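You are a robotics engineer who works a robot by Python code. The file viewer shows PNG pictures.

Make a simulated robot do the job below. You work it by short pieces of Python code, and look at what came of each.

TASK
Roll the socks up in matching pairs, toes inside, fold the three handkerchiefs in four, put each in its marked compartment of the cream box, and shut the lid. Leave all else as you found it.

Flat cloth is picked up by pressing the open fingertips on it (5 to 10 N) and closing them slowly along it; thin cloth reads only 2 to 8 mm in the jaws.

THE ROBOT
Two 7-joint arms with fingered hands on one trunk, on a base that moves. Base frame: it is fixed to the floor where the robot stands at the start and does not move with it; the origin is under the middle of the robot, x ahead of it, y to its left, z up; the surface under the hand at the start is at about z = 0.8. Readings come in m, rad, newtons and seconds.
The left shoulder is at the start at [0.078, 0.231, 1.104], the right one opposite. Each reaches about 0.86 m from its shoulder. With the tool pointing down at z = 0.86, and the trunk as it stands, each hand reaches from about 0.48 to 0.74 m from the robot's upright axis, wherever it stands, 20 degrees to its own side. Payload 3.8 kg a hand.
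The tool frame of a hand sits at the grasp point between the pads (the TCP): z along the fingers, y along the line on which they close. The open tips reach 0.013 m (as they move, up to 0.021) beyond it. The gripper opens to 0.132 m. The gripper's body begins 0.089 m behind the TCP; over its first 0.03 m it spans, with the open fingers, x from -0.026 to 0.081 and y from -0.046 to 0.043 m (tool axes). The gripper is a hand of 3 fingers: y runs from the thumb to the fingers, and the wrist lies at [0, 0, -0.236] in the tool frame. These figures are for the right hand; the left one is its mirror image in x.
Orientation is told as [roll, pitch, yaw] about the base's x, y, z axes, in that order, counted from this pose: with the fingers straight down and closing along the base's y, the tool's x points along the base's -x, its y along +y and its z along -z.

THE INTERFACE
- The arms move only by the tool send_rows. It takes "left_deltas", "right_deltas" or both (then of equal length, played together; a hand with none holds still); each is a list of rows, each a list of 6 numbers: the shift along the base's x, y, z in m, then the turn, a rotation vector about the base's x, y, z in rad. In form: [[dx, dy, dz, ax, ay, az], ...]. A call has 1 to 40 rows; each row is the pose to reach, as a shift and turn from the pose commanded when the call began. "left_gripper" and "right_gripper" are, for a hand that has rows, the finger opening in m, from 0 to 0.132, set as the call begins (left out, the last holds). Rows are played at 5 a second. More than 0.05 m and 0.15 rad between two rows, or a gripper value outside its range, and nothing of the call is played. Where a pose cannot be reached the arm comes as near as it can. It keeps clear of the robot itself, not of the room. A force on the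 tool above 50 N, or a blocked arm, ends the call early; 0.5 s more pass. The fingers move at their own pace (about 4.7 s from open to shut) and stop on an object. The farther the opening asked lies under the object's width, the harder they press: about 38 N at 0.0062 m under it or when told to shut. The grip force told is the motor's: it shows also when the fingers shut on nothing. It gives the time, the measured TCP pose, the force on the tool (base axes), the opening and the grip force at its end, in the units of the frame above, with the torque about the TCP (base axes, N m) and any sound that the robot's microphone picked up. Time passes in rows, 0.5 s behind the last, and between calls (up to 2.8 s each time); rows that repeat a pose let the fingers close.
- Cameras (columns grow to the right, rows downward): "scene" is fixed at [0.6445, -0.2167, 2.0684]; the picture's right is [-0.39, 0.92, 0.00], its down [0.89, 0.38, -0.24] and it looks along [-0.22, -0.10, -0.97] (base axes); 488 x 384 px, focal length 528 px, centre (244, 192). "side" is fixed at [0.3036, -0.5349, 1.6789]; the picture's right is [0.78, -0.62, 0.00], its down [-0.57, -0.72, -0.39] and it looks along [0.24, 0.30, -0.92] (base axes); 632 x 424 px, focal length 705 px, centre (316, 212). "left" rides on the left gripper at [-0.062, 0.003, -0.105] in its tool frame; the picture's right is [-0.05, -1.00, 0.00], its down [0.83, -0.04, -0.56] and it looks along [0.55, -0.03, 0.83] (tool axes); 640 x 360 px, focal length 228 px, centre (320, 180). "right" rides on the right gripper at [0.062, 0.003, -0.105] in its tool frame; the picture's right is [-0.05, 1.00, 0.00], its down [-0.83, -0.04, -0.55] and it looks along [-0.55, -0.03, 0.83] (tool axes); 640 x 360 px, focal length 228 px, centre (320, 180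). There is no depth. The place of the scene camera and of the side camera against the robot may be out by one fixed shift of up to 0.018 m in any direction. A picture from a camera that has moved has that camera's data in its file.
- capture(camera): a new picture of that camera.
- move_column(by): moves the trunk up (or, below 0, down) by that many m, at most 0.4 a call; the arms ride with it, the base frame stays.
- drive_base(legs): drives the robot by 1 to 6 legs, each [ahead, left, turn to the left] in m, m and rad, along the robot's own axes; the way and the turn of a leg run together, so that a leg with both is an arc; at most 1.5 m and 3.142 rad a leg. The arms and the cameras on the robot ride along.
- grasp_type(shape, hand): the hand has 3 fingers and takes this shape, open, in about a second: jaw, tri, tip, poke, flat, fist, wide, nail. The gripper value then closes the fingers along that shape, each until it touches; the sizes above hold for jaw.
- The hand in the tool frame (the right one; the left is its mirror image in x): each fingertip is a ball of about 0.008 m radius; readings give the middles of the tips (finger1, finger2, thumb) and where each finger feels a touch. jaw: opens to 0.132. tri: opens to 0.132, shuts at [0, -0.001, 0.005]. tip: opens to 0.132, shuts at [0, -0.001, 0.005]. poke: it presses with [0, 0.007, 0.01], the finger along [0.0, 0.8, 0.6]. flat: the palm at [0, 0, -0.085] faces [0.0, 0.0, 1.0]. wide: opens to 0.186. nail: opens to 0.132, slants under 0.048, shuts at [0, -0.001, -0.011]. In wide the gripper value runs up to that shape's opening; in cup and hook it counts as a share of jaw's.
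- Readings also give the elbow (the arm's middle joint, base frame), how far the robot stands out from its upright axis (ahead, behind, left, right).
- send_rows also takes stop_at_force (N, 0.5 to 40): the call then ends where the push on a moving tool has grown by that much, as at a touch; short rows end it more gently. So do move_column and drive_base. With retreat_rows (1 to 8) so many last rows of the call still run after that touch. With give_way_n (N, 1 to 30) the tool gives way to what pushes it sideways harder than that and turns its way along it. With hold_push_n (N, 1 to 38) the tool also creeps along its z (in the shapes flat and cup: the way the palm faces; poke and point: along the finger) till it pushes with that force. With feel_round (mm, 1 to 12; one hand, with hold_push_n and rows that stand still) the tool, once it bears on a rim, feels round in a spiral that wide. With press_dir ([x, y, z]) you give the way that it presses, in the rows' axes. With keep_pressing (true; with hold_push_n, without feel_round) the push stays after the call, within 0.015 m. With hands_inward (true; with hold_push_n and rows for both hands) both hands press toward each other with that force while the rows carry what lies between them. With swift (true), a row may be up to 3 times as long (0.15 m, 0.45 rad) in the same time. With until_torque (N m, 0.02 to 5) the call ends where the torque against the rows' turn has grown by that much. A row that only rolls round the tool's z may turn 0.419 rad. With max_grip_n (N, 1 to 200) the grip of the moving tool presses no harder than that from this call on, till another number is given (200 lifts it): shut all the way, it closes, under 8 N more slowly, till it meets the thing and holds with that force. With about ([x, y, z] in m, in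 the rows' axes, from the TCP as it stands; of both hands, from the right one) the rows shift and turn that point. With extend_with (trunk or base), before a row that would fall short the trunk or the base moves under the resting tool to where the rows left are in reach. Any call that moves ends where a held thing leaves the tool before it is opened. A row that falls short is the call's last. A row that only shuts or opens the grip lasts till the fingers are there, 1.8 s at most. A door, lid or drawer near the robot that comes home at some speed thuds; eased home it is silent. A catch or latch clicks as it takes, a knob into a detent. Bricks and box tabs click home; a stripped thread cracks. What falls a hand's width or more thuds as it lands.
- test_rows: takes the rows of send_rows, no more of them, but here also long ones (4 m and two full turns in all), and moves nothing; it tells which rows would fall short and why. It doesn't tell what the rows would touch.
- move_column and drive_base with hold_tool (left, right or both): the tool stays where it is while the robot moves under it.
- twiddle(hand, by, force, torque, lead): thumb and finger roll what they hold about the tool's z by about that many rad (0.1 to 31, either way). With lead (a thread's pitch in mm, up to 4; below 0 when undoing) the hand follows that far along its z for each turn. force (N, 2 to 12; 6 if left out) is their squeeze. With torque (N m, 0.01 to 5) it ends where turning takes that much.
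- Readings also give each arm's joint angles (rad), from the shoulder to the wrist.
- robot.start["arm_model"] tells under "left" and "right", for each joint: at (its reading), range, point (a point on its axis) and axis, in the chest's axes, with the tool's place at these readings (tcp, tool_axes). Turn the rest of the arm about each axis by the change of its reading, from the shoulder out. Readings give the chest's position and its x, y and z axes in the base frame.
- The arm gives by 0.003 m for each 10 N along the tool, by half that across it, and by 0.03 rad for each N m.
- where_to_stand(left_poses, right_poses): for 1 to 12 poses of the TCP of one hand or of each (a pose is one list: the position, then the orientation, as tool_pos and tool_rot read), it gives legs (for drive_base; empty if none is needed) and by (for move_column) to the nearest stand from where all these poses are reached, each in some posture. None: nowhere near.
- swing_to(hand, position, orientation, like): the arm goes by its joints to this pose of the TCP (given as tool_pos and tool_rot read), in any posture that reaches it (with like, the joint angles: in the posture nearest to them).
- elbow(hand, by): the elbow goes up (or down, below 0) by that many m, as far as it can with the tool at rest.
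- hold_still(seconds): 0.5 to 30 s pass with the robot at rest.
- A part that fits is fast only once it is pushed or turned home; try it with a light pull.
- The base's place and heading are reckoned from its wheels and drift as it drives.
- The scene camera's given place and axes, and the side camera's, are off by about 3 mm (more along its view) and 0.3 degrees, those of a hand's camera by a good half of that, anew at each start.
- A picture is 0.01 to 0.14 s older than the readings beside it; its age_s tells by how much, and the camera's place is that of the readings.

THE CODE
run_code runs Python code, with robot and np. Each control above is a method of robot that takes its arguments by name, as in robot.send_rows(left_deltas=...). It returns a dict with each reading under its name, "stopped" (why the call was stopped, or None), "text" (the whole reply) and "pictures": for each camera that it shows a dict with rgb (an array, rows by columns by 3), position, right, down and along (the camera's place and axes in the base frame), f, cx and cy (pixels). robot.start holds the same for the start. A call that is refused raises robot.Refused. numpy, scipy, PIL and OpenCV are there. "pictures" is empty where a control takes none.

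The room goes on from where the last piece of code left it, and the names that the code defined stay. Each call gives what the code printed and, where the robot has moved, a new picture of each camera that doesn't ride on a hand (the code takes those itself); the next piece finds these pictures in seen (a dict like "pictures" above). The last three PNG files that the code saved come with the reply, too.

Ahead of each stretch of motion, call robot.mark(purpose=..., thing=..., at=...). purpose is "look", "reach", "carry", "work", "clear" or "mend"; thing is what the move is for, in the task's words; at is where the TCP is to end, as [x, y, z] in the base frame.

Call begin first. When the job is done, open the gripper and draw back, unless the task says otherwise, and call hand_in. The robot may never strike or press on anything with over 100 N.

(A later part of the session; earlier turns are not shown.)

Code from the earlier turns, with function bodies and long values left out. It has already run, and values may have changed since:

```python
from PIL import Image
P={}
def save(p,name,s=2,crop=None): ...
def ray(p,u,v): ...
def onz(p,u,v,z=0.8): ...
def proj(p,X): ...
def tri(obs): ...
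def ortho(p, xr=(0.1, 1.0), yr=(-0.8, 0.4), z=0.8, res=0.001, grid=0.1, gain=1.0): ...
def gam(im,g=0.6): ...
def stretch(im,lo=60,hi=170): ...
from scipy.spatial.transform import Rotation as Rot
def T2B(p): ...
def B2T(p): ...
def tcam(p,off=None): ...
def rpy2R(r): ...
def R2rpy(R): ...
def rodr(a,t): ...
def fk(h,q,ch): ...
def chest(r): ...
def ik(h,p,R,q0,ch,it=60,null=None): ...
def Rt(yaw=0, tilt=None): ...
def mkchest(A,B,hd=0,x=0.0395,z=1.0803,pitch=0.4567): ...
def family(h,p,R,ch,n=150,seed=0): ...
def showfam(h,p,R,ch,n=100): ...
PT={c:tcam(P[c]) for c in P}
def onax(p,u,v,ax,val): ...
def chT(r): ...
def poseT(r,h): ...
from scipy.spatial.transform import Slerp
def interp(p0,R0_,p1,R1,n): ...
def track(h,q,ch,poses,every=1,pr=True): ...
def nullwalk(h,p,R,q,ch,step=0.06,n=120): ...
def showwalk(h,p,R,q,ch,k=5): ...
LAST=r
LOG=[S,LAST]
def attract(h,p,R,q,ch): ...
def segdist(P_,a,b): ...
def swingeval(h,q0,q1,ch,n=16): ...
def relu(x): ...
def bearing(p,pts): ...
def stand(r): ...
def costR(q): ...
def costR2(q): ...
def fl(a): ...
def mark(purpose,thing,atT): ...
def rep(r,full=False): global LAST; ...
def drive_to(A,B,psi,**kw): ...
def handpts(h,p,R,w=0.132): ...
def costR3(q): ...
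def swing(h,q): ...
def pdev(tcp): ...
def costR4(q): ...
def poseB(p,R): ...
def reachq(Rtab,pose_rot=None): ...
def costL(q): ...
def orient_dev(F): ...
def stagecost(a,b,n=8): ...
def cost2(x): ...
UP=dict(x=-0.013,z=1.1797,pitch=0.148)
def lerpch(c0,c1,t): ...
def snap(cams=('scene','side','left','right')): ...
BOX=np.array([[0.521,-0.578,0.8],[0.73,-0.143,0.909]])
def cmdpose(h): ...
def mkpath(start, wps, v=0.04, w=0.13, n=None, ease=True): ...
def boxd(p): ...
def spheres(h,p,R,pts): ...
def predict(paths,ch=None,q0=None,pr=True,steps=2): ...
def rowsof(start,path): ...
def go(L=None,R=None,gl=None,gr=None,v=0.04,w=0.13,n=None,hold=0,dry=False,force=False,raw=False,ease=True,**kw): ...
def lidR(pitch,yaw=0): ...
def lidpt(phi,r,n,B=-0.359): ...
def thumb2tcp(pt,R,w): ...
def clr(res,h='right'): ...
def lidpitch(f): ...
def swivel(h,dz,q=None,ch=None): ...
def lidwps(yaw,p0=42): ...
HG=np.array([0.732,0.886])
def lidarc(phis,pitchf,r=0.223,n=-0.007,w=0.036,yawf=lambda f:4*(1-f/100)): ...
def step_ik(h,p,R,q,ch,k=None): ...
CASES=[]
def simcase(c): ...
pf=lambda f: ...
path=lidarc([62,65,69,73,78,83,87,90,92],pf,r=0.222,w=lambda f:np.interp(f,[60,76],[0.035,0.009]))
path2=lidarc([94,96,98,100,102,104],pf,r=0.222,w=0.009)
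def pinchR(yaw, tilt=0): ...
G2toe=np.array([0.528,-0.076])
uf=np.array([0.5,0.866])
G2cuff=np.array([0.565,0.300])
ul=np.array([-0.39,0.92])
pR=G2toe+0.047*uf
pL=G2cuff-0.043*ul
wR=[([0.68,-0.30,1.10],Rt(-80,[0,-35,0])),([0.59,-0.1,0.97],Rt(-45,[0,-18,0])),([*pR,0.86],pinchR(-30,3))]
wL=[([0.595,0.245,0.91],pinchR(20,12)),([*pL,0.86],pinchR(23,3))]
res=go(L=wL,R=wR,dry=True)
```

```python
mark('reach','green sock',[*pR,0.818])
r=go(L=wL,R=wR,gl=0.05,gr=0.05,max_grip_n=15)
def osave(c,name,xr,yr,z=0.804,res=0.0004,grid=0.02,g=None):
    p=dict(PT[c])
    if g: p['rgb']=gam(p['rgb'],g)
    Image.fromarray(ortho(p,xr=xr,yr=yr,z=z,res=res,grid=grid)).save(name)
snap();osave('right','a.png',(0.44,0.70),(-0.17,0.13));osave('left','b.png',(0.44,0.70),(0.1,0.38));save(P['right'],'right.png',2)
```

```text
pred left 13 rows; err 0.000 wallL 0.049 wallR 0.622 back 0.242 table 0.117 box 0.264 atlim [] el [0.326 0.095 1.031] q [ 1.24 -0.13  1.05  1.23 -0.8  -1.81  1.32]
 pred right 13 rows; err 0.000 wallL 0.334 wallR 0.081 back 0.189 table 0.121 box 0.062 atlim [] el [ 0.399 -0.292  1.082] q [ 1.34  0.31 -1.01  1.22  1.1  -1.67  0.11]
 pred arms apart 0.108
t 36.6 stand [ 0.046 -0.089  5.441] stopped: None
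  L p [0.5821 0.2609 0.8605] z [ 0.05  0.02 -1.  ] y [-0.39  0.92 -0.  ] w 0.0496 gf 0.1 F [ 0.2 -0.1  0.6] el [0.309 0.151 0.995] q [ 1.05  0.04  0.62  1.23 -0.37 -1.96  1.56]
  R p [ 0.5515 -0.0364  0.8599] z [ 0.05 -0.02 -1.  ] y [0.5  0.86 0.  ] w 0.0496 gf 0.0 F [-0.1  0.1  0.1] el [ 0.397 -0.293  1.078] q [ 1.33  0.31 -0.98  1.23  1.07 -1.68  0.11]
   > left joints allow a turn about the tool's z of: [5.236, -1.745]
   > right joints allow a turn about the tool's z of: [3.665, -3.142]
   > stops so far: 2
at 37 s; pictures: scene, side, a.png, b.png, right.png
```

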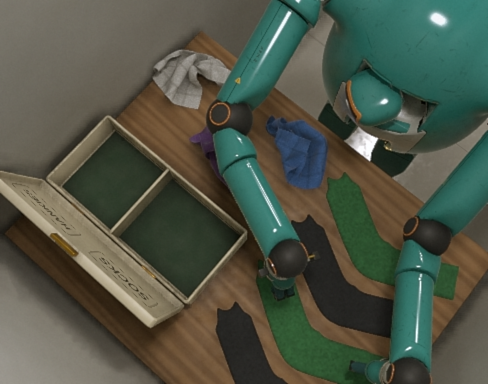

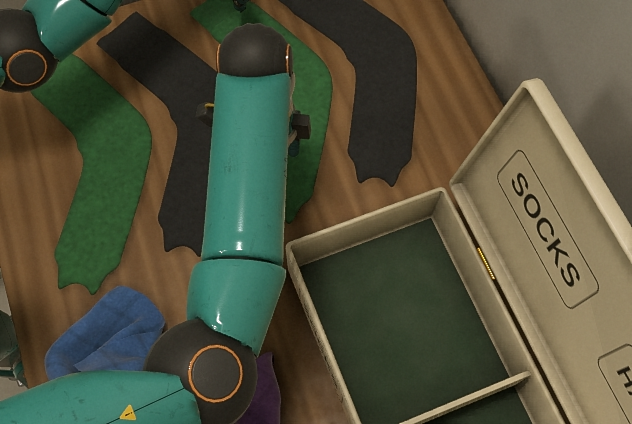

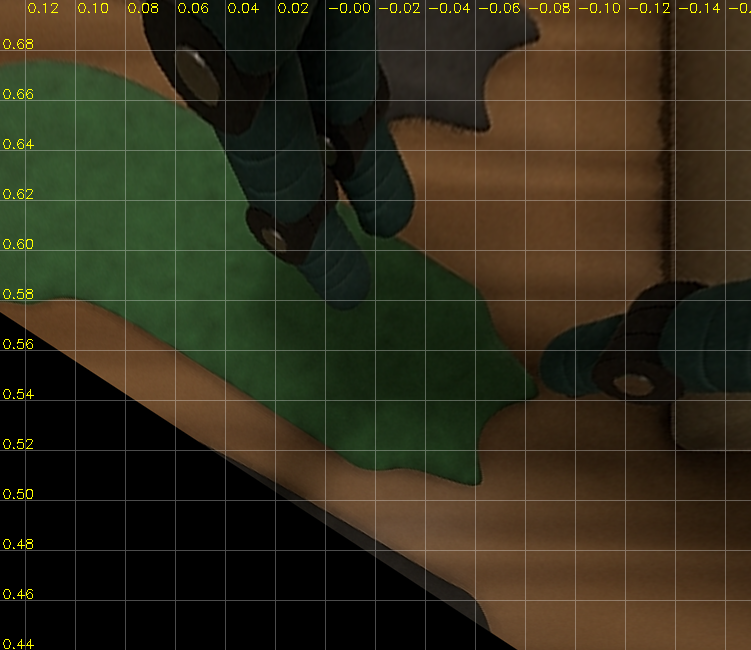

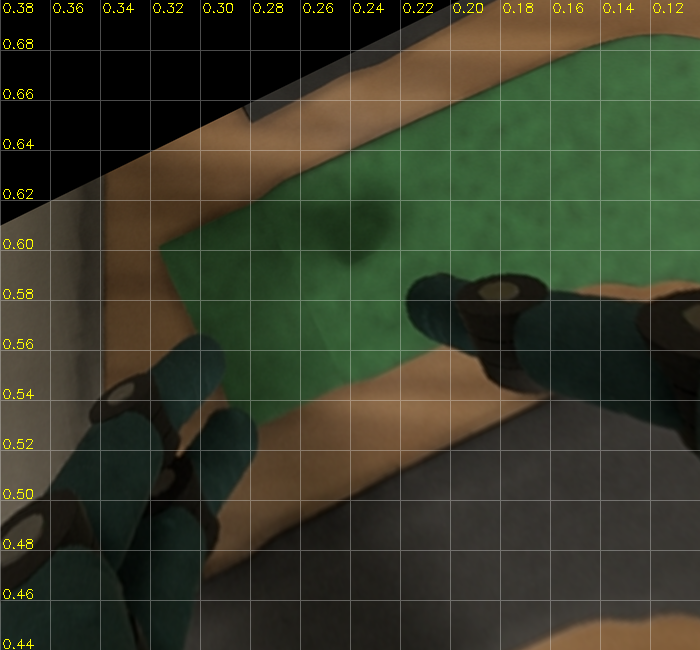

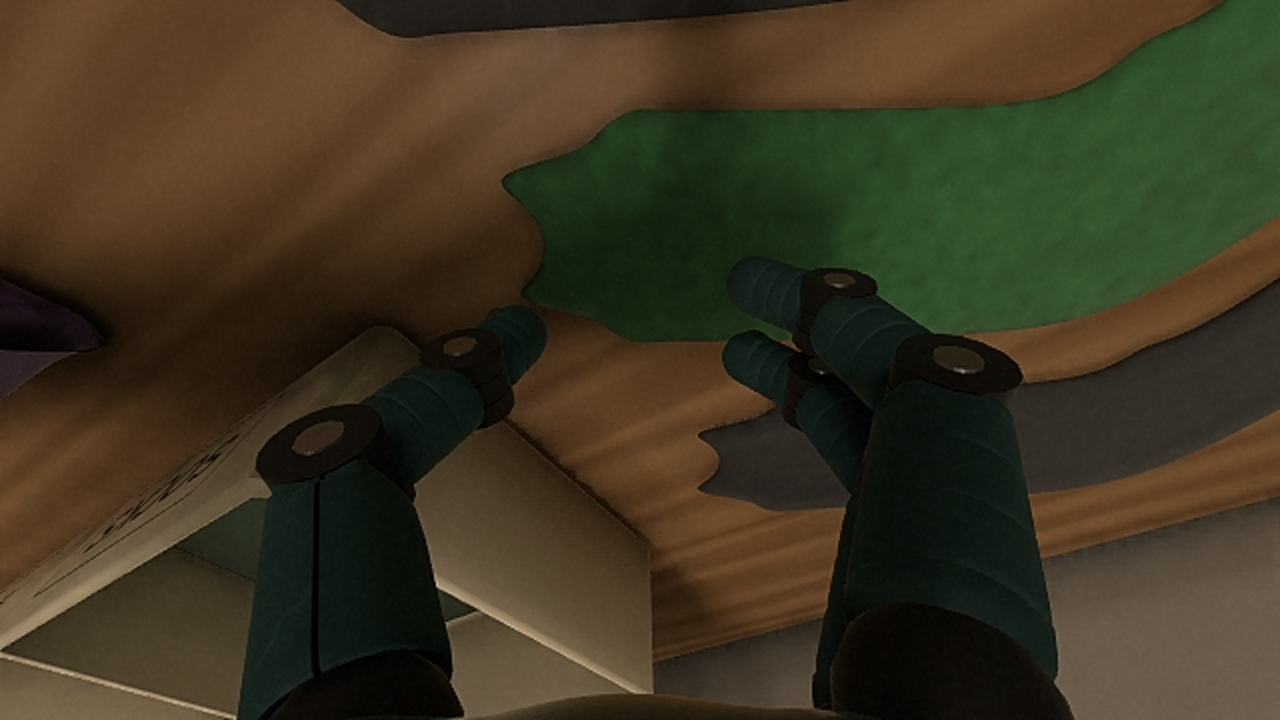

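```python
a,b=LOG[-2],LOG[-1]
CASES.append(('left',a,b,mkpath(poseT(a,'left'),wL,n=13)));CASES.append(('right',a,b,mkpath(poseT(a,'right'),wR,n=13)))
CASES.append(('right',LOG[-3],LOG[-2],path))
for LM,LK in [(0.2,0),(0.1,1),(0.2,1),(0.27,1)]:
    print(LM,LK,[float(np.round(simcase(c)[2],3)) for c in CASES])
print(np.round([l['right_joint angles'] for l in LOG[-6:]],2))
```

```text
0.2 0 [0.103, -0.005, -0.002, -0.003, 0.256, -0.005]
0.1 1 [0.103, -0.004, -0.002, 0.095, 0.185, -0.005]
0.2 1 [0.048, 0.023, -0.002, 0.305, 0.065, -0.005]
0.27 1 [-0.014, 0.057, -0.003, 0.437, -0.022, -0.047]
[[ 0.34  0.76  0.08  2.35  0.57 -1.51  0.48]
 [ 0.36  0.6   0.16  2.35  0.52 -1.61  0.34]
 [ 0.13  0.51  0.05  2.34  0.32 -1.45  0.36]
 [ 0.83  0.82  0.    2.04  0.64 -1.79  0.55]
 [ 1.26  0.75 -0.17  1.29  0.66 -1.75  0.33]
 [ 1.33  0.31 -0.98  1.23  1.07 -1.68  0.11]]
at 37 s; pictures: none, as the robot has not moved
```

```python
_predict=predict
def predict(paths,ch=None,q0=None,pr=True,steps=2):
    global LK,LM
    LM,LK=0.27,1.0;ok1,res1=_predict(paths,ch,q0,False,steps)
    LK=0.0;ok0,res0=_predict(paths,ch,q0,pr,steps)
    for h in paths:
        E0=np.array([o[2][3] for o in res0[h]]);E1=np.array([o[2][3] for o in res1[h]])
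        if np.abs(E0-E1).max()>0.01 and pr: print('   alt',h,'elbow B range',E1[:,1].min().round(3),E1[:,1].max().round(3),'end',E1[-1].round(3),'ok',ok1)
        if E1[:,1].max()>0.27 or E1[:,1].min()<-0.515: ok0=False
    return ok0,res0
pR=np.array([0.5515,-0.029]);pL=np.array([0.583,0.260])
r=go(L=[([*pL,0.832],pinchR(23,2))],R=[([*pR,0.832],pinchR(-30,2))],v=0.015)
r=go(L=[([*pL,0.810],None)],R=[([*pR,0.810],None)],v=0.004,ease=False,stop_at_force=3)
print(cmdpose('left')[0],cmdpose('right')[0])
```

```text
pred left 3 rows; err 0.000 wallL 0.048 wallR 0.687 back 0.239 table 0.093 box 0.309 atlim [] el [0.306 0.153 0.991] q [ 1.04  0.04  0.63  1.15 -0.36 -1.89  1.57]
 pred right 3 rows; err 0.000 wallL 0.330 wallR 0.238 back 0.301 table 0.093 box 0.081 atlim [] el [ 0.392 -0.282  1.067] q [ 1.31  0.27 -1.    1.14  1.06 -1.62  0.07]
 pred arms apart 0.148
   alt left elbow B range 0.14 0.147 end [0.309 0.14  0.996] ok True
t 37.7 stand [ 0.046 -0.089  5.441] stopped: None
  L p [0.5838 0.2604 0.8315] z [ 0.03  0.02 -1.  ] y [-0.39  0.92  0.  ] w 0.0496 gf 0.1 F [0.1 0.1 0.3] el [0.307 0.154 0.992] q [ 1.04  0.04  0.63  1.15 -0.36 -1.89  1.57]
  R p [ 0.5509 -0.0292  0.8327] z [ 0.03 -0.02 -1.  ] y [0.5  0.87 0.  ] w 0.0496 gf 0.1 F [-0.   0.1  0.3] el [ 0.392 -0.282  1.067] q [ 1.3   0.27 -1.    1.15  1.06 -1.62  0.08]
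   > left joints allow a turn about the tool's z of: [5.236, -1.745]
   > right joints allow a turn about the tool's z of: [3.665, -3.142]
   > stops so far: 2
 pred left 6 rows; err 0.000 wallL 0.048 wallR 0.688 back 0.238 table 0.071 box 0.311 atlim [] el [0.302 0.153 0.985] q [ 1.02  0.03  0.63  1.12 -0.36 -1.83  1.58]
 pred right 6 rows; err 0.000 wallL 0.330 wallR 0.242 back 0.300 table 0.071 box 0.073 atlim [] el [ 0.387 -0.279  1.058] q [ 1.28  0.25 -1.02  1.1   1.04 -1.58  0.06]
 pred arms apart 0.148
   alt left elbow B range 0.138 0.15 end [0.306 0.138 0.992] ok True
t 39.5 stand [ 0.046 -0.089  5.441] stopped: stopped in row 6 (left hand): the force on the tool changed by as much as was asked; the commanded pose now lies on the row's line, as far along as the tool got
  L p [0.5828 0.2596 0.8162] z [ 0.03  0.02 -1.  ] y [-0.39  0.92  0.  ] w 0.0500 gf 0.0 F [ 0.2 -0.   1.5] el [0.303 0.153 0.987] q [ 1.02  0.03  0.63  1.13 -0.36 -1.85  1.58]
  R p [ 0.551  -0.0298  0.8144] z [ 0.03 -0.02 -1.  ] y [0.5  0.87 0.  ] w 0.0500 gf 0.0 F [-0.1  0.1  0.4] el [ 0.388 -0.281  1.059] q [ 1.28  0.26 -1.01  1.12  1.04 -1.59  0.06]
   > left joints allow a turn about the tool's z of: [5.236, -1.571]
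   > right joints allow a turn about the tool's z of: [3.491, -3.142]
   > stops so far: 2
[0.58279321 0.25963183 0.8162    ] [ 0.5513909  -0.029033    0.81436209]
at 40 s; pictures: scene, side
```

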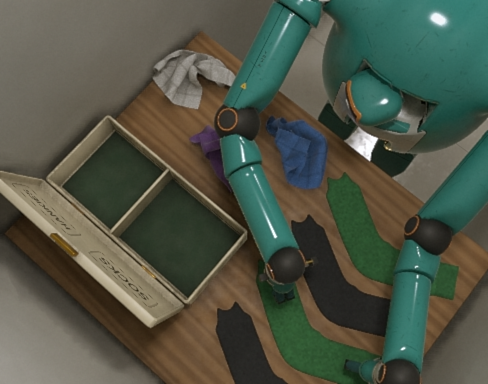

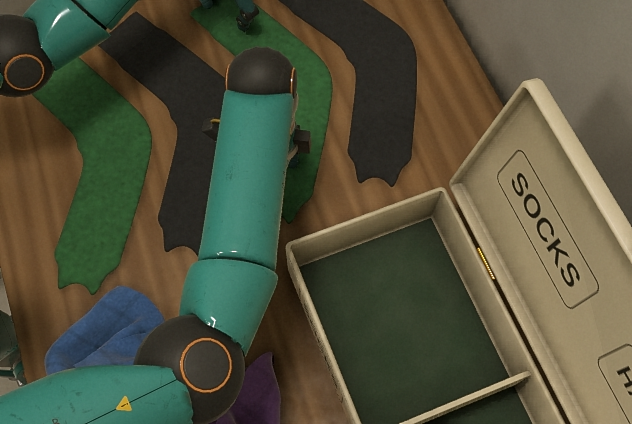

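```python
mark('work','green sock',[0.564,-0.008,0.814])
r=go(L=[],R=[],n=3,hold_push_n=6)
print(cmdpose('left')[0],cmdpose('right')[0],LAST['left_fingertips'],LAST['right_fingertips'])
snap();save(P['right'],'right.png',2);save(P['left'],'left.png',2)
```

```text
pred left 3 rows; err 0.000 wallL 0.049 wallR 0.688 back 0.239 table 0.077 box 0.311 atlim [] el [0.302 0.153 0.987] q [ 1.02  0.03  0.63  1.13 -0.36 -1.85  1.58]
 pred right 3 rows; err 0.000 wallL 0.330 wallR 0.243 back 0.300 table 0.075 box 0.074 atlim [] el [ 0.388 -0.28   1.059] q [ 1.28  0.25 -1.01  1.11  1.04 -1.59  0.06]
 pred arms apart 0.148
t 40.5 stand [ 0.046 -0.089  5.441] stopped: None
  L p [0.5828 0.2596 0.8157] z [ 0.02  0.02 -1.  ] y [-0.39  0.92  0.  ] w 0.0507 gf 0.1 F [0.8 0.5 7. ] el [0.303 0.154 0.989] q [ 1.03  0.04  0.63  1.11 -0.36 -1.85  1.58]
  R p [ 0.5517 -0.0292  0.8127] z [ 0.03 -0.01 -1.  ] y [0.5  0.87 0.01] w 0.0500 gf 0.0 F [ 0.3 -0.3  6.4] el [ 0.387 -0.281  1.058] q [ 1.28  0.25 -1.01  1.11  1.04 -1.58  0.06]
   > left_mean force: [0.34, 0.17, 4.87]
   > right_mean force: [-0.05, -0.1, 3.82]
   > left joints allow a turn about the tool's z of: [5.236, -1.571]
   > right joints allow a turn about the tool's z of: [3.491, -3.142]
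   > stops so far: 2
[0.58280672 0.25967143 0.81317181] [ 0.55119961 -0.02919433  0.80938983] [[-0.0123, 0.0333, 0.0051], [0.0117, 0.0331, 0.0048], [-0.0001, -0.0345, 0.0038]] [[0.0118, 0.032, 0.0049], [-0.0126, 0.0319, 0.0049], [0.0003, -0.0344, 0.0036]]
at 41 s; pictures: scene, side, right.png, left.png
```

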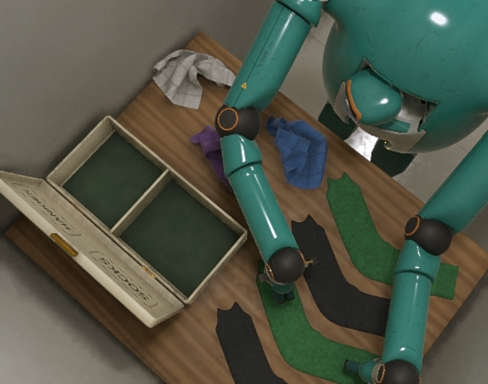

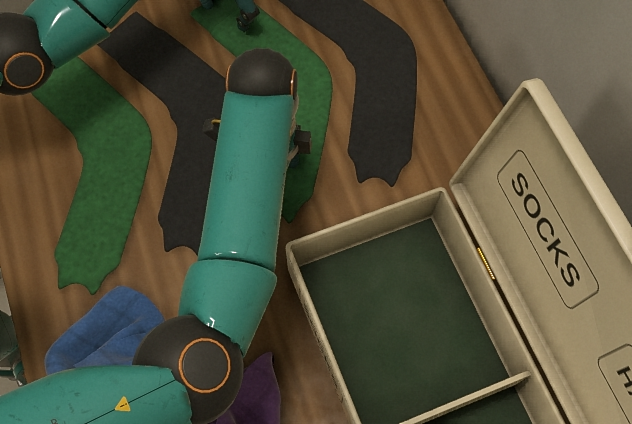

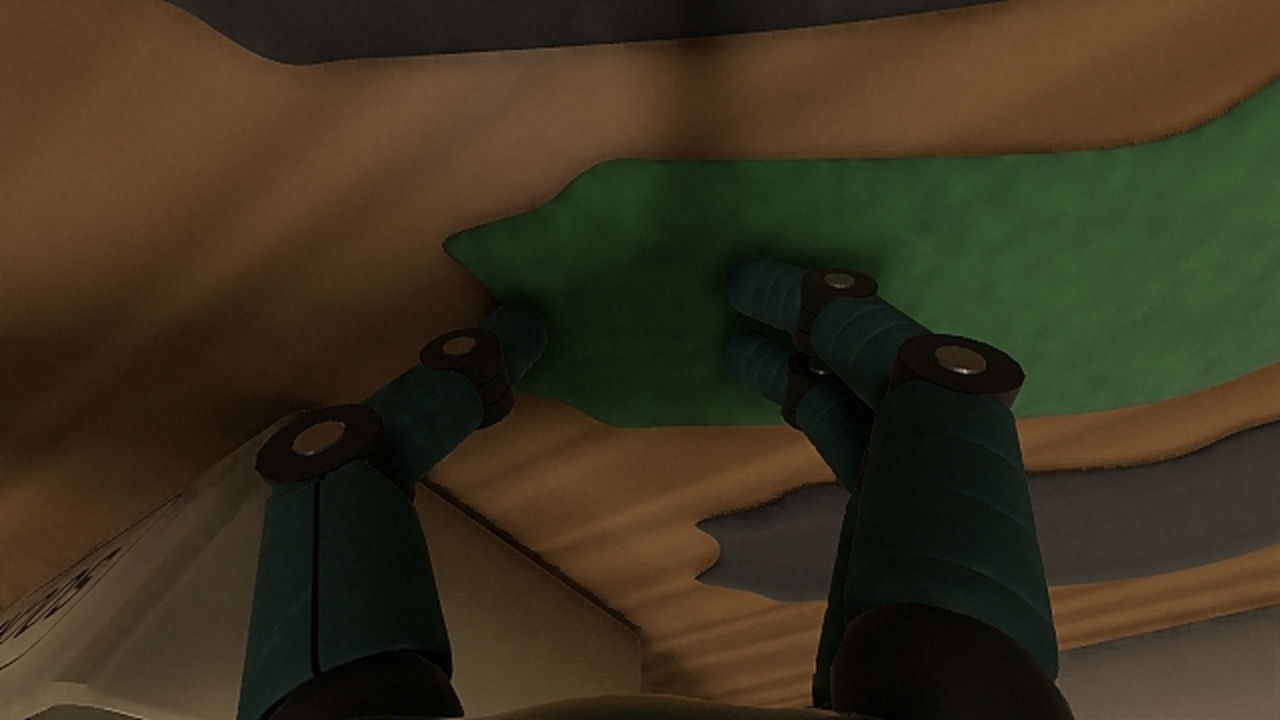

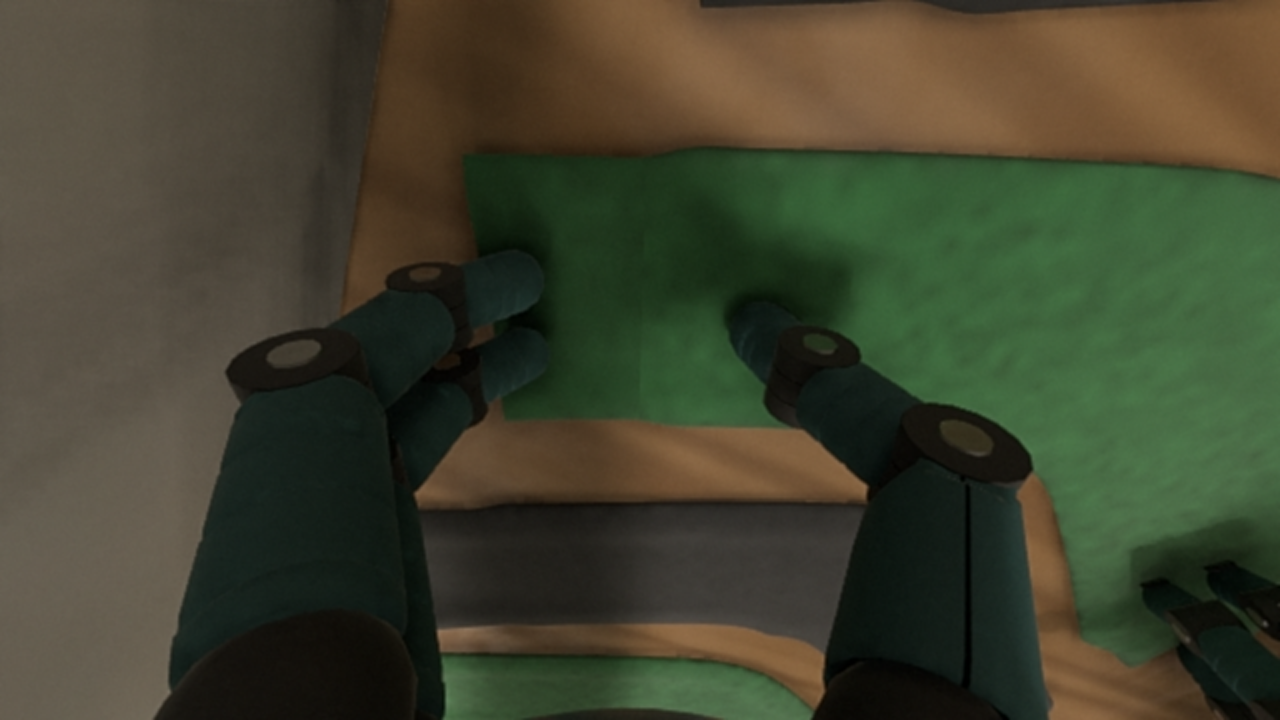

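```python
def slide(h,d,n,hold=2):
    p,R=cmdpose(h);d=np.r_[d,0] if len(d)==2 else np.array(d)
    return [(p+d*min(1,(i+1)/n),R) for i in range(n+hold)]
r=go(L=slide('left',-0.023*ul,9),R=slide('right',0.023*uf,9),raw=True,gl=0,gr=0,hold_push_n=6,max_grip_n=15)
print(LAST['left_fingertips'],LAST['right_fingertips'])
snap();save(P['right'],'right.png',2);save(P['left'],'left.png',2)
```

```text
pred left 11 rows; err 0.000 wallL 0.051 wallR 0.679 back 0.229 table 0.074 box 0.304 atlim [] el [0.307 0.144 0.994] q [ 1.05  0.01  0.62  1.07 -0.37 -1.82  1.62]
 pred right 11 rows; err 0.000 wallL 0.312 wallR 0.244 back 0.290 table 0.070 box 0.074 atlim [] el [ 0.384 -0.252  1.066] q [ 1.32  0.17 -1.01  0.95  1.04 -1.54  0.  ]
 pred arms apart 0.119
   alt left elbow B range 0.126 0.151 end [0.312 0.126 1.002] ok True
t 43.2 stand [ 0.046 -0.089  5.441] stopped: None
  L p [0.5918 0.2396 0.8165] z [ 0.03  0.01 -1.  ] y [-0.39  0.92  0.  ] w 0.0000 gf 0.1 F [-1.3  1.1  8.9] el [0.307 0.145 0.994] q [ 1.05  0.01  0.62  1.08 -0.37 -1.83  1.62]
  R p [ 0.5632 -0.0085  0.8138] z [ 0.03 -0.01 -1.  ] y [0.5  0.87 0.  ] w 0.0000 gf 15.3 F [0.8 1.5 6.9] el [ 0.385 -0.25   1.068] q [ 1.33  0.17 -1.01  0.95  1.04 -1.55  0.  ]
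   > left_mean force: [-0.56, 0.27, 7.23]
   > right_mean force: [0.6, 0.75, 7.8]
   > left joints allow a turn about the tool's z of: [5.236, -1.571]
   > right joints allow a turn about the tool's z of: [3.491, -2.967]
   > stops so far: 2
[[-0.0121, 0.0082, 0.0058], [0.0115, 0.008, 0.0057], [-0.0004, -0.0101, 0.0052]] [[0.0122, 0.0059, 0.0056], [-0.0125, 0.007, 0.0058], [-0.0001, -0.0074, 0.0046]]
at 44 s; pictures: scene, side, right.png, left.png
```

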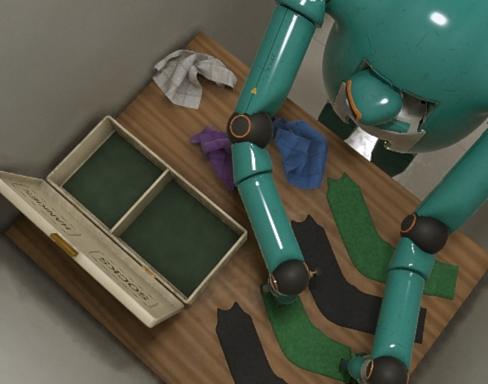

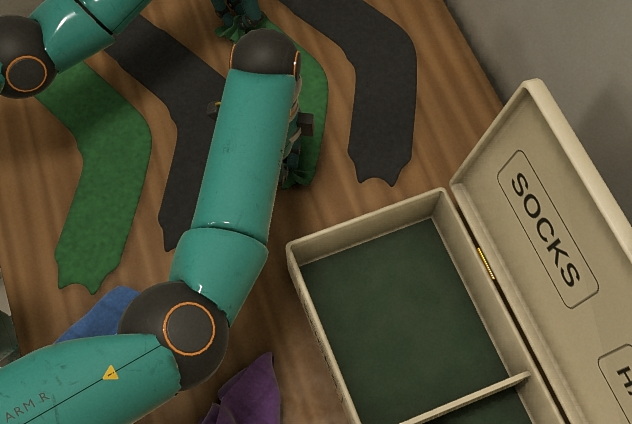

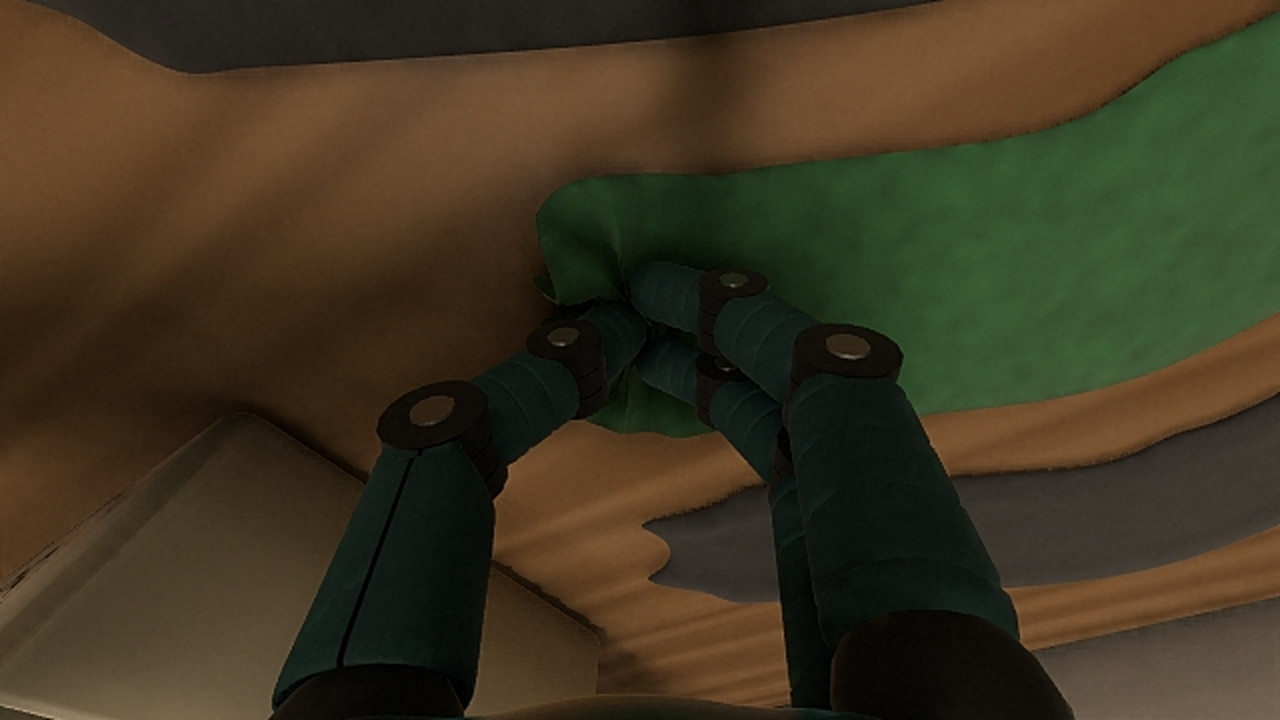

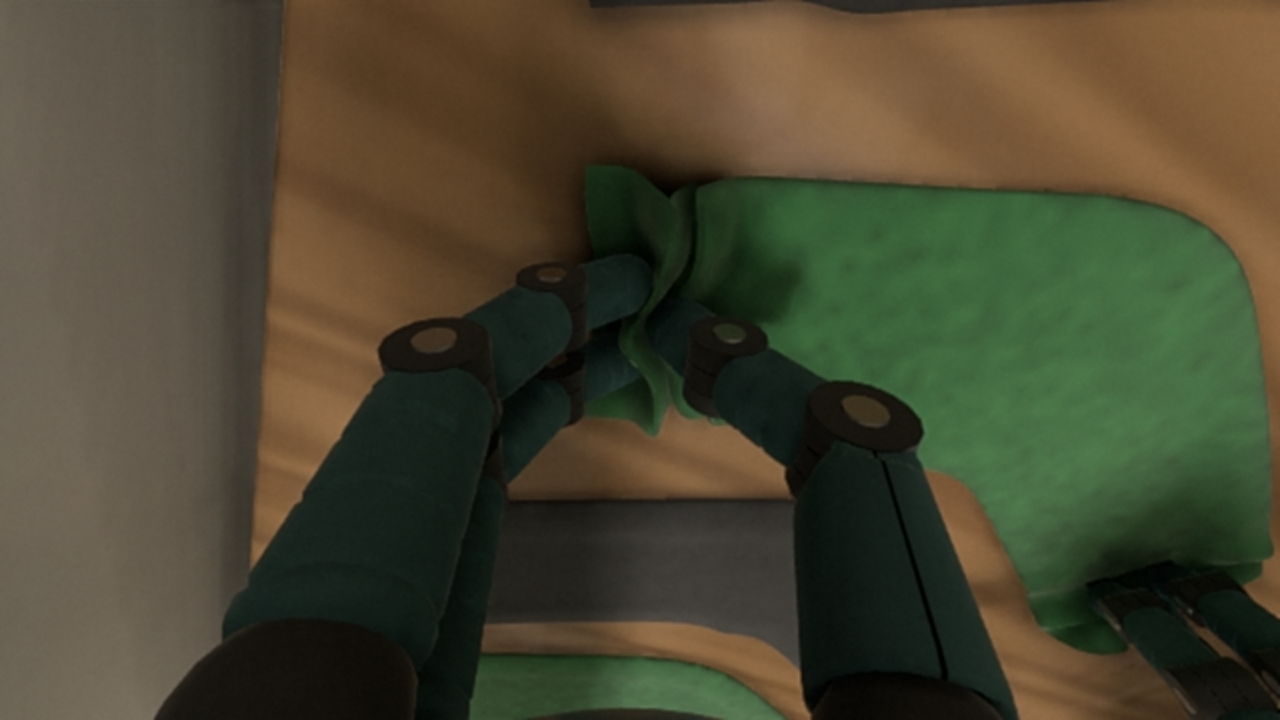

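```python
r=robot.capture(camera='left');print(r['text'][:600])
save(gam(P['right']['rgb'],0.55),'a.png',6,crop=(240,70,400,230));save(gam(P['left']['rgb'],0.7),'b.png',6,crop=(250,70,410,230))
```

```text
taken
at 44 s; pictures: a.png, b.png
```

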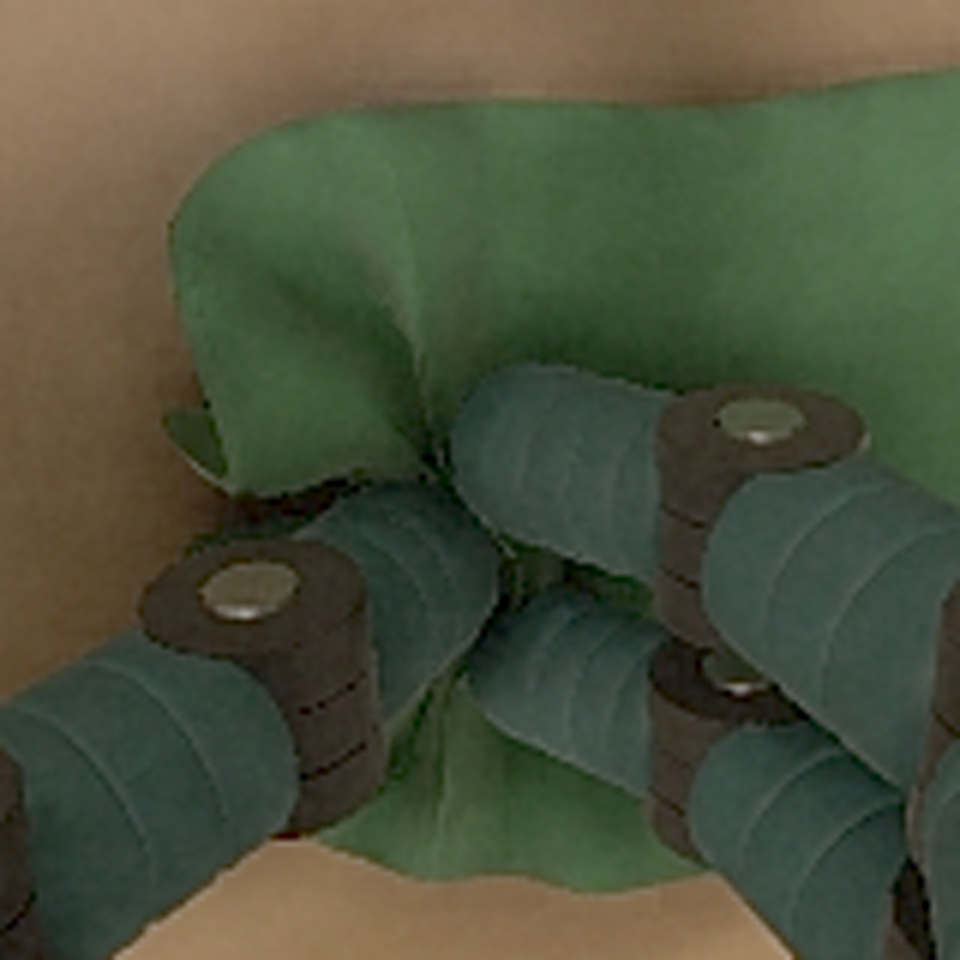

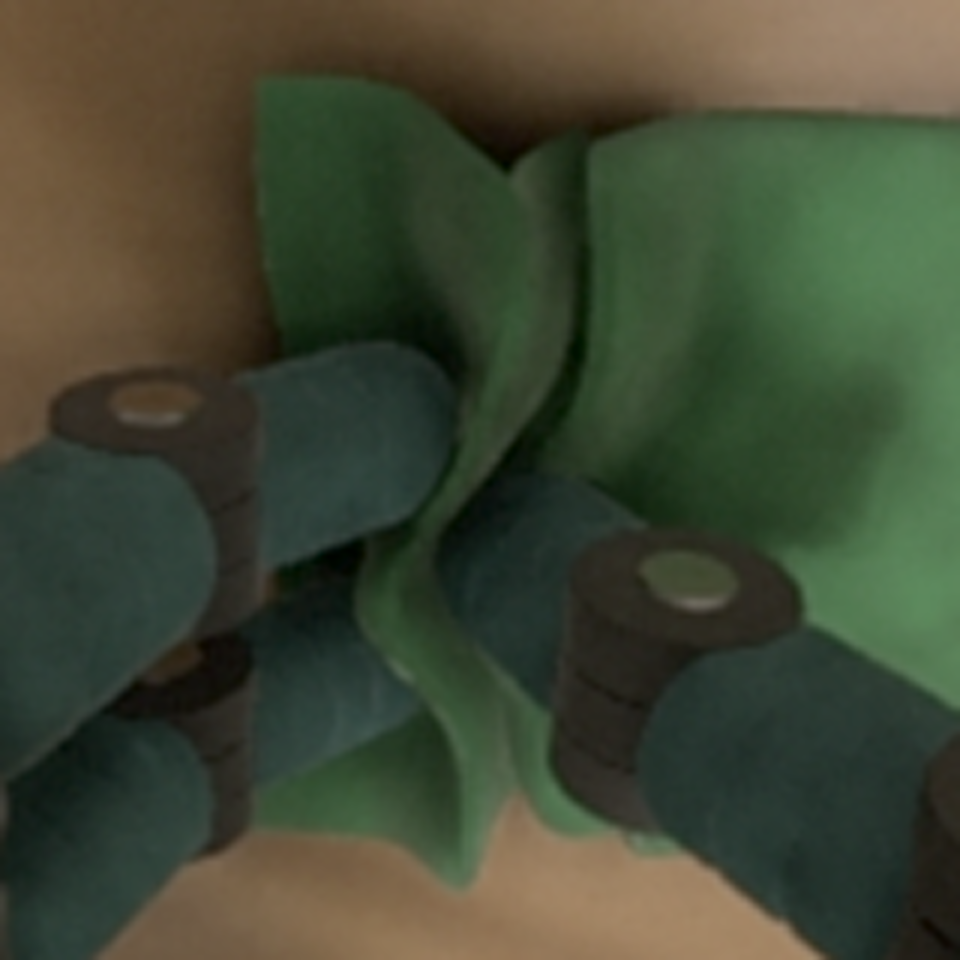

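```python
mark('carry','green sock',[0.29,-0.008,0.82])
pl,Rl=cmdpose('left');pr_,Rr=cmdpose('right')
def tiltB(R,deg): return Rot.from_rotvec([0,-np.radians(deg),0]).as_matrix()@R
go(L=[(pl+[0.015,-0.005,0.135],tiltB(Rl,16))],R=[(pr_+[0.015,0.005,0.135],tiltB(Rr,16))],dry=True)
r=go(L=[(pl+[0.002,-0.002,0.045],tiltB(Rl,5))],R=[(pr_+[0.002,0.002,0.045],tiltB(Rr,5))],v=0.012)
print(LAST['left_fingertips'],LAST['right_fingertips'])
snap();save(gam(P['right']['rgb'],0.7),'right.png',2);save(P['left'],'left.png',2)
```

```text
pred left 5 rows; err 0.000 wallL 0.073 wallR 0.659 back 0.231 table 0.090 box 0.288 atlim [np.int64(6)] el [0.312 0.124 1.004] q [ 1.1  -0.04  0.6   1.49 -0.35 -1.98  1.56]
 pred right 5 rows; err 0.000 wallL 0.306 wallR 0.244 back 0.295 table 0.088 box 0.098 atlim [] el [ 0.407 -0.278  1.119] q [ 1.46  0.31 -0.98  1.34  0.95 -1.7   0.23]
 pred arms apart 0.096
   alt left elbow B range 0.099 0.137 end [0.316 0.099 1.016] ok True
 pred left 5 rows; err 0.000 wallL 0.073 wallR 0.668 back 0.230 table 0.079 box 0.296 atlim [] el [0.304 0.133 0.991] q [ 1.05 -0.02  0.61  1.26 -0.37 -1.9   1.59]
 pred right 5 rows; err 0.000 wallL 0.309 wallR 0.250 back 0.291 table 0.077 box 0.094 atlim [] el [ 0.393 -0.265  1.081] q [ 1.36  0.23 -1.    1.12  1.01 -1.61  0.1 ]
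 pred arms apart 0.110
   alt left elbow B range 0.119 0.139 end [0.307 0.119 0.997] ok True
t 45.8 stand [ 0.046 -0.089  5.441] stopped: None
  L p [0.5936 0.2365 0.8583] z [ 0.11  0.01 -0.99] y [-0.39  0.92 -0.03] w 0.0000 gf 14.6 F [ 0.6 -0.3  0.1] el [0.305 0.134 0.99 ] q [ 1.05 -0.02  0.61  1.26 -0.37 -1.91  1.58]
  R p [ 0.5652 -0.0077  0.8561] z [ 0.11 -0.02 -0.99] y [0.5  0.87 0.04] w 0.0000 gf 15.4 F [-0.2  0.3 -0.2] el [ 0.394 -0.264  1.081] q [ 1.36  0.23 -1.    1.12  1.   -1.62  0.1 ]
   > left joints allow a turn about the tool's z of: [5.411, -1.745]
   > right joints allow a turn about the tool's z of: [3.491, -3.142]
   > stops so far: 2
[[-0.0114, 0.0038, 0.0059], [0.0123, 0.004, 0.0058], [-0.0004, -0.0101, 0.0052]] [[0.0123, 0.0067, 0.0052], [-0.0125, 0.007, 0.0058], [0.0001, -0.0058, 0.0053]]
at 47 s; pictures: scene, side, right.png, left.png
```

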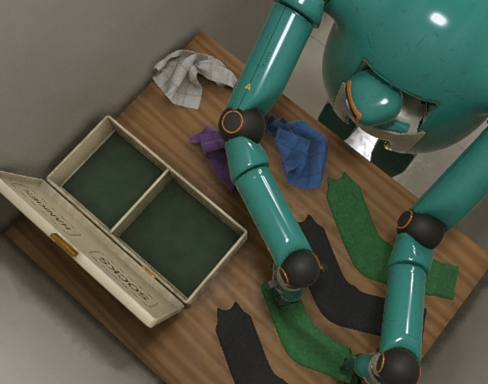

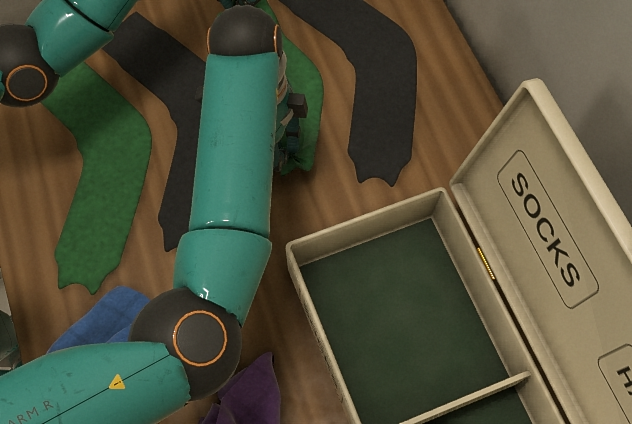

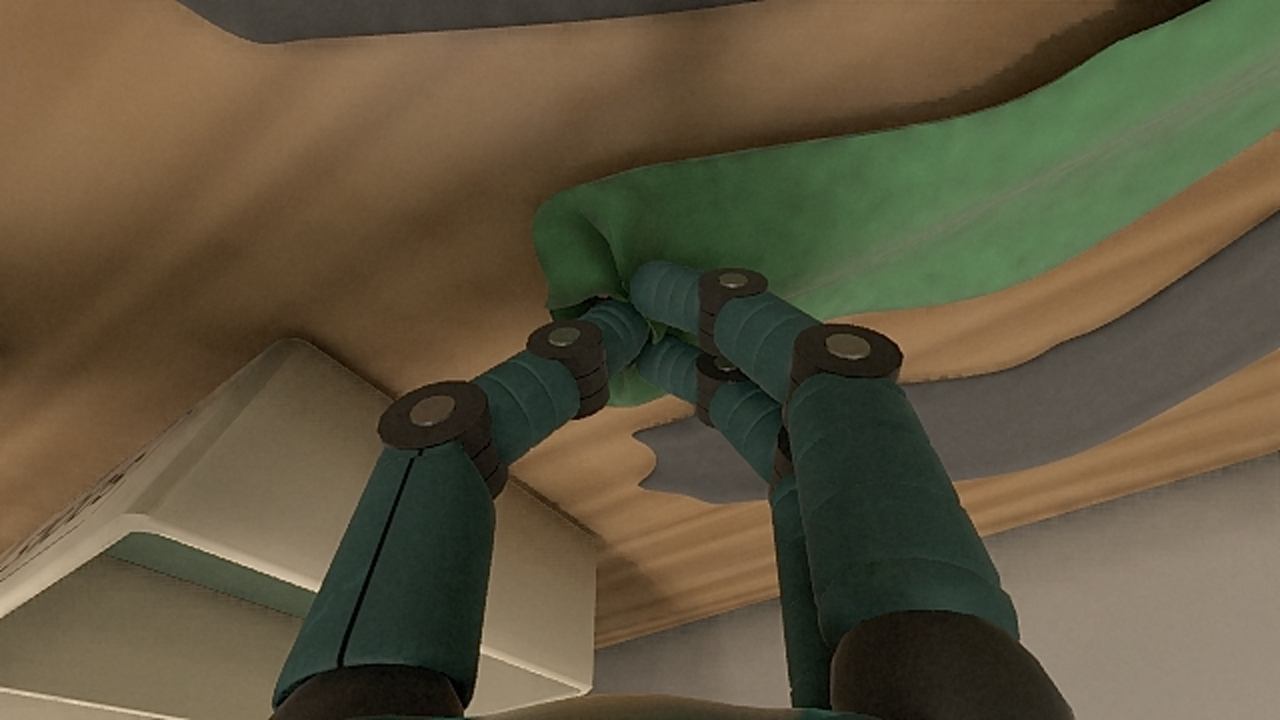

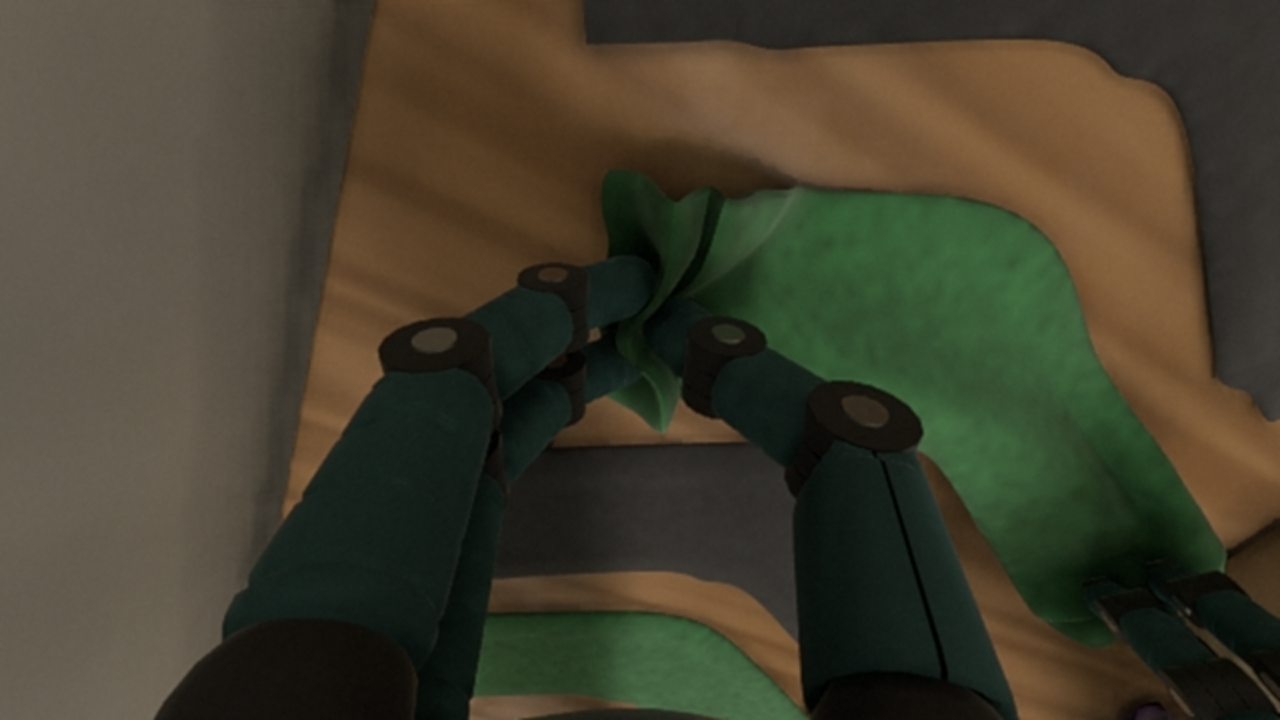

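```python
Lp=(np.array([0.607,0.236,0.94]),tiltB(Rl,18));Rp=(np.array([0.580,-0.005,0.937]),tiltB(Rr,18))
res=go(L=[Lp],R=[Rp],dry=True)
ch2=mkchest(-0.14,-0.089,5.44,**UP);q0={h:res[h][-1][0] for h in res};dA=np.array([-0.186,0,0])
def layarc(p0,R0_,p1,R1,n=9):
    out=[]
    for t in np.linspace(0,1,n+1)[1:]:
        a=t*np.pi/2;s=1-np.cos(a);c=np.sin(a)
        s=0.5*(s+t);c=0.5*(c+t)
        out.append((np.array([p0[0]+(p1[0]-p0[0])*c,p0[1]+(p1[1]-p0[1])*t,p0[2]+(p1[2]-p0[2])*s]),Slerp([0,1],Rot.from_matrix([R0_,R1]))(s).as_matrix()))
    return out
ok,res2=predict({'left':layarc(Lp[0]+dA,Lp[1],[0.316,0.2425,0.825],Rl),'right':layarc(Rp[0]+dA,Rp[1],[0.294,-0.0085,0.822],Rr)},ch=ch2,q0=q0)
for h in res2:
    for o in res2[h][::2]: print(h,o[2][3].round(3),o[0].round(2),round(o[1],3))
```

```text
pred left 4 rows; err 0.000 wallL 0.071 wallR 0.658 back 0.239 table 0.118 box 0.288 atlim [] el [0.306 0.123 0.993] q [ 1.06 -0.05  0.6   1.53 -0.33 -1.95  1.55]
 pred right 4 rows; err 0.000 wallL 0.307 wallR 0.242 back 0.302 table 0.129 box 0.118 atlim [] el [ 0.407 -0.282  1.112] q [ 1.44  0.31 -1.    1.37  0.91 -1.69  0.25]
 pred arms apart 0.101
   alt left elbow B range 0.1 0.128 end [0.311 0.1   1.005] ok True
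 pred left 9 rows; err 0.000 wallL 0.066 wallR 0.608 back 0.450 table 0.086 box 0.386 atlim [np.int64(6)] el [0.081 0.076 0.957] q [ 0.93 -0.25  0.8   1.61 -0.65 -1.97  1.29]
 pred right 9 rows; err 0.000 wallL 0.307 wallR 0.237 back 0.508 table 0.083 box 0.221 atlim [] el [ 0.196 -0.29   1.039] q [ 1.22  0.26 -1.03  1.42  1.01 -1.69  0.3 ]
 pred arms apart 0.066
   alt left elbow B range 0.06 0.114 end [0.088 0.06  0.97 ] ok True
left [0.115 0.121 0.983] [ 1.03 -0.07  0.59  1.59 -0.34 -1.99  1.53] 0.0
left [0.107 0.089 0.981] [ 1.03 -0.18  0.73  1.67 -0.51 -1.99  1.38] 0.0
left [0.098 0.075 0.975] [ 1.01 -0.23  0.79  1.7  -0.6  -1.99  1.3 ] 0.0
left [0.088 0.073 0.965] [ 0.97 -0.25  0.8   1.68 -0.63 -1.99  1.28] 0.0
left [0.081 0.076 0.957] [ 0.93 -0.25  0.8   1.61 -0.65 -1.97  1.29] 0.0
right [ 0.221 -0.285  1.104] [ 1.41  0.32 -1.    1.42  0.91 -1.71  0.28] 0.0
right [ 0.217 -0.289  1.089] [ 1.37  0.31 -1.    1.48  0.93 -1.74  0.32] 0.0
right [ 0.211 -0.291  1.072] [ 1.32  0.3  -1.01  1.5   0.95 -1.74  0.34] 0.0
right [ 0.204 -0.292  1.054] [ 1.26  0.29 -1.02  1.48  0.98 -1.72  0.34] 0.0
right [ 0.196 -0.29   1.039] [ 1.22  0.26 -1.03  1.42  1.01 -1.69  0.3 ] 0.0
at 47 s; pictures: scene, side
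```

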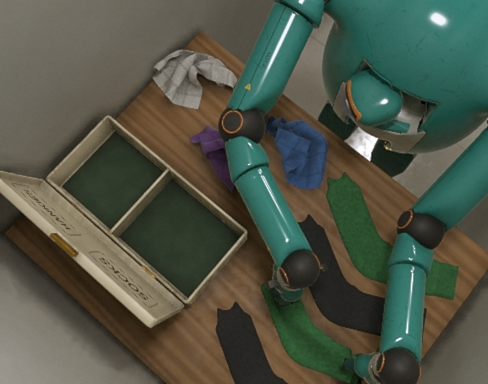

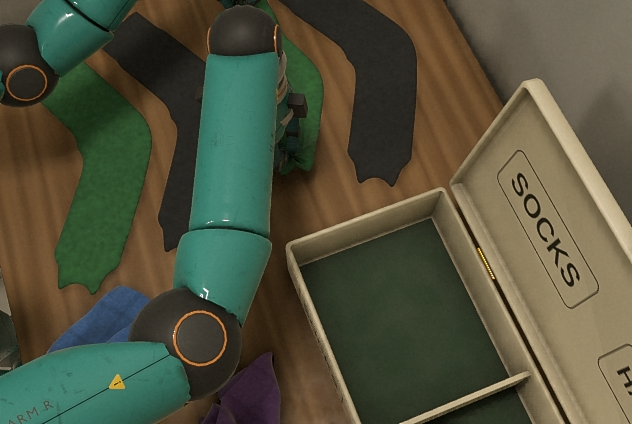

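```python
Lp=(np.array([0.635,0.236,0.94]),tiltB(Rl,20));Rp=(np.array([0.608,-0.005,0.937]),tiltB(Rr,20))
r=go(L=[Lp],R=[Rp],v=0.025)
if r is not None:
    drive_to(-0.168,-0.089,5.44)
snap();save(gam(P['right']['rgb'],0.7),'right.png',2);save(P['left'],'left.png',2);save(P['scene'],'scene.png',4,crop=(250,130,488,384))
```

```text
pred left 5 rows; err 0.000 wallL 0.071 wallR 0.662 back 0.228 table 0.120 box 0.289 atlim [] el [0.315 0.127 1.005] q [ 1.1  -0.03  0.62  1.42 -0.31 -1.86  1.57]
 pred right 5 rows; err 0.000 wallL 0.307 wallR 0.245 back 0.286 table 0.125 box 0.116 atlim [] el [ 0.407 -0.276  1.117] q [ 1.46  0.3  -1.01  1.27  0.88 -1.63  0.19]
 pred arms apart 0.109
   alt left elbow B range 0.106 0.129 end [0.319 0.106 1.015] ok True
t 48.3 stand [ 0.046 -0.089  5.441] stopped: None
  L p [0.6343 0.2357 0.9411] z [ 0.37  0.02 -0.93] y [-0.37  0.92 -0.13] w 0.0000 gf 14.6 F [ 0.5 -0.8  0. ] el [0.315 0.126 1.005] q [ 1.1  -0.04  0.62  1.43 -0.32 -1.86  1.57]
  R p [ 0.6079 -0.0051  0.9363] z [ 0.37 -0.01 -0.93] y [0.47 0.86 0.18] w 0.0000 gf 15.0 F [-0.8  0.3 -0.4] el [ 0.407 -0.276  1.115] q [ 1.45  0.3  -1.    1.27  0.87 -1.63  0.19]
   > left joints allow a turn about the tool's z of: [5.411, -1.745]
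   > right joints allow a turn about the tool's z of: [3.491, -3.316]
   > stops so far: 2
t 50.6 stand [-0.171 -0.09   5.326] stopped: None
  L p [0.4195 0.2353 0.9397] z [ 0.37  0.02 -0.93] y [-0.37  0.92 -0.13] w 0.0000 gf 15.9 F [ 0.8 -0.4  0.2] el [0.099 0.126 1.005] q [ 1.1  -0.04  0.62  1.43 -0.32 -1.85  1.57]
  R p [ 0.3925 -0.0052  0.9358] z [ 0.37 -0.01 -0.93] y [0.47 0.86 0.18] w 0.0000 gf 15.0 F [-0.5  0.2 -0.2] el [ 0.19  -0.276  1.115] q [ 1.45  0.3  -1.    1.27  0.87 -1.63  0.19]
   > stops so far: 2
at 51 s; pictures: scene, side, right.png, left.png, scene.png
```

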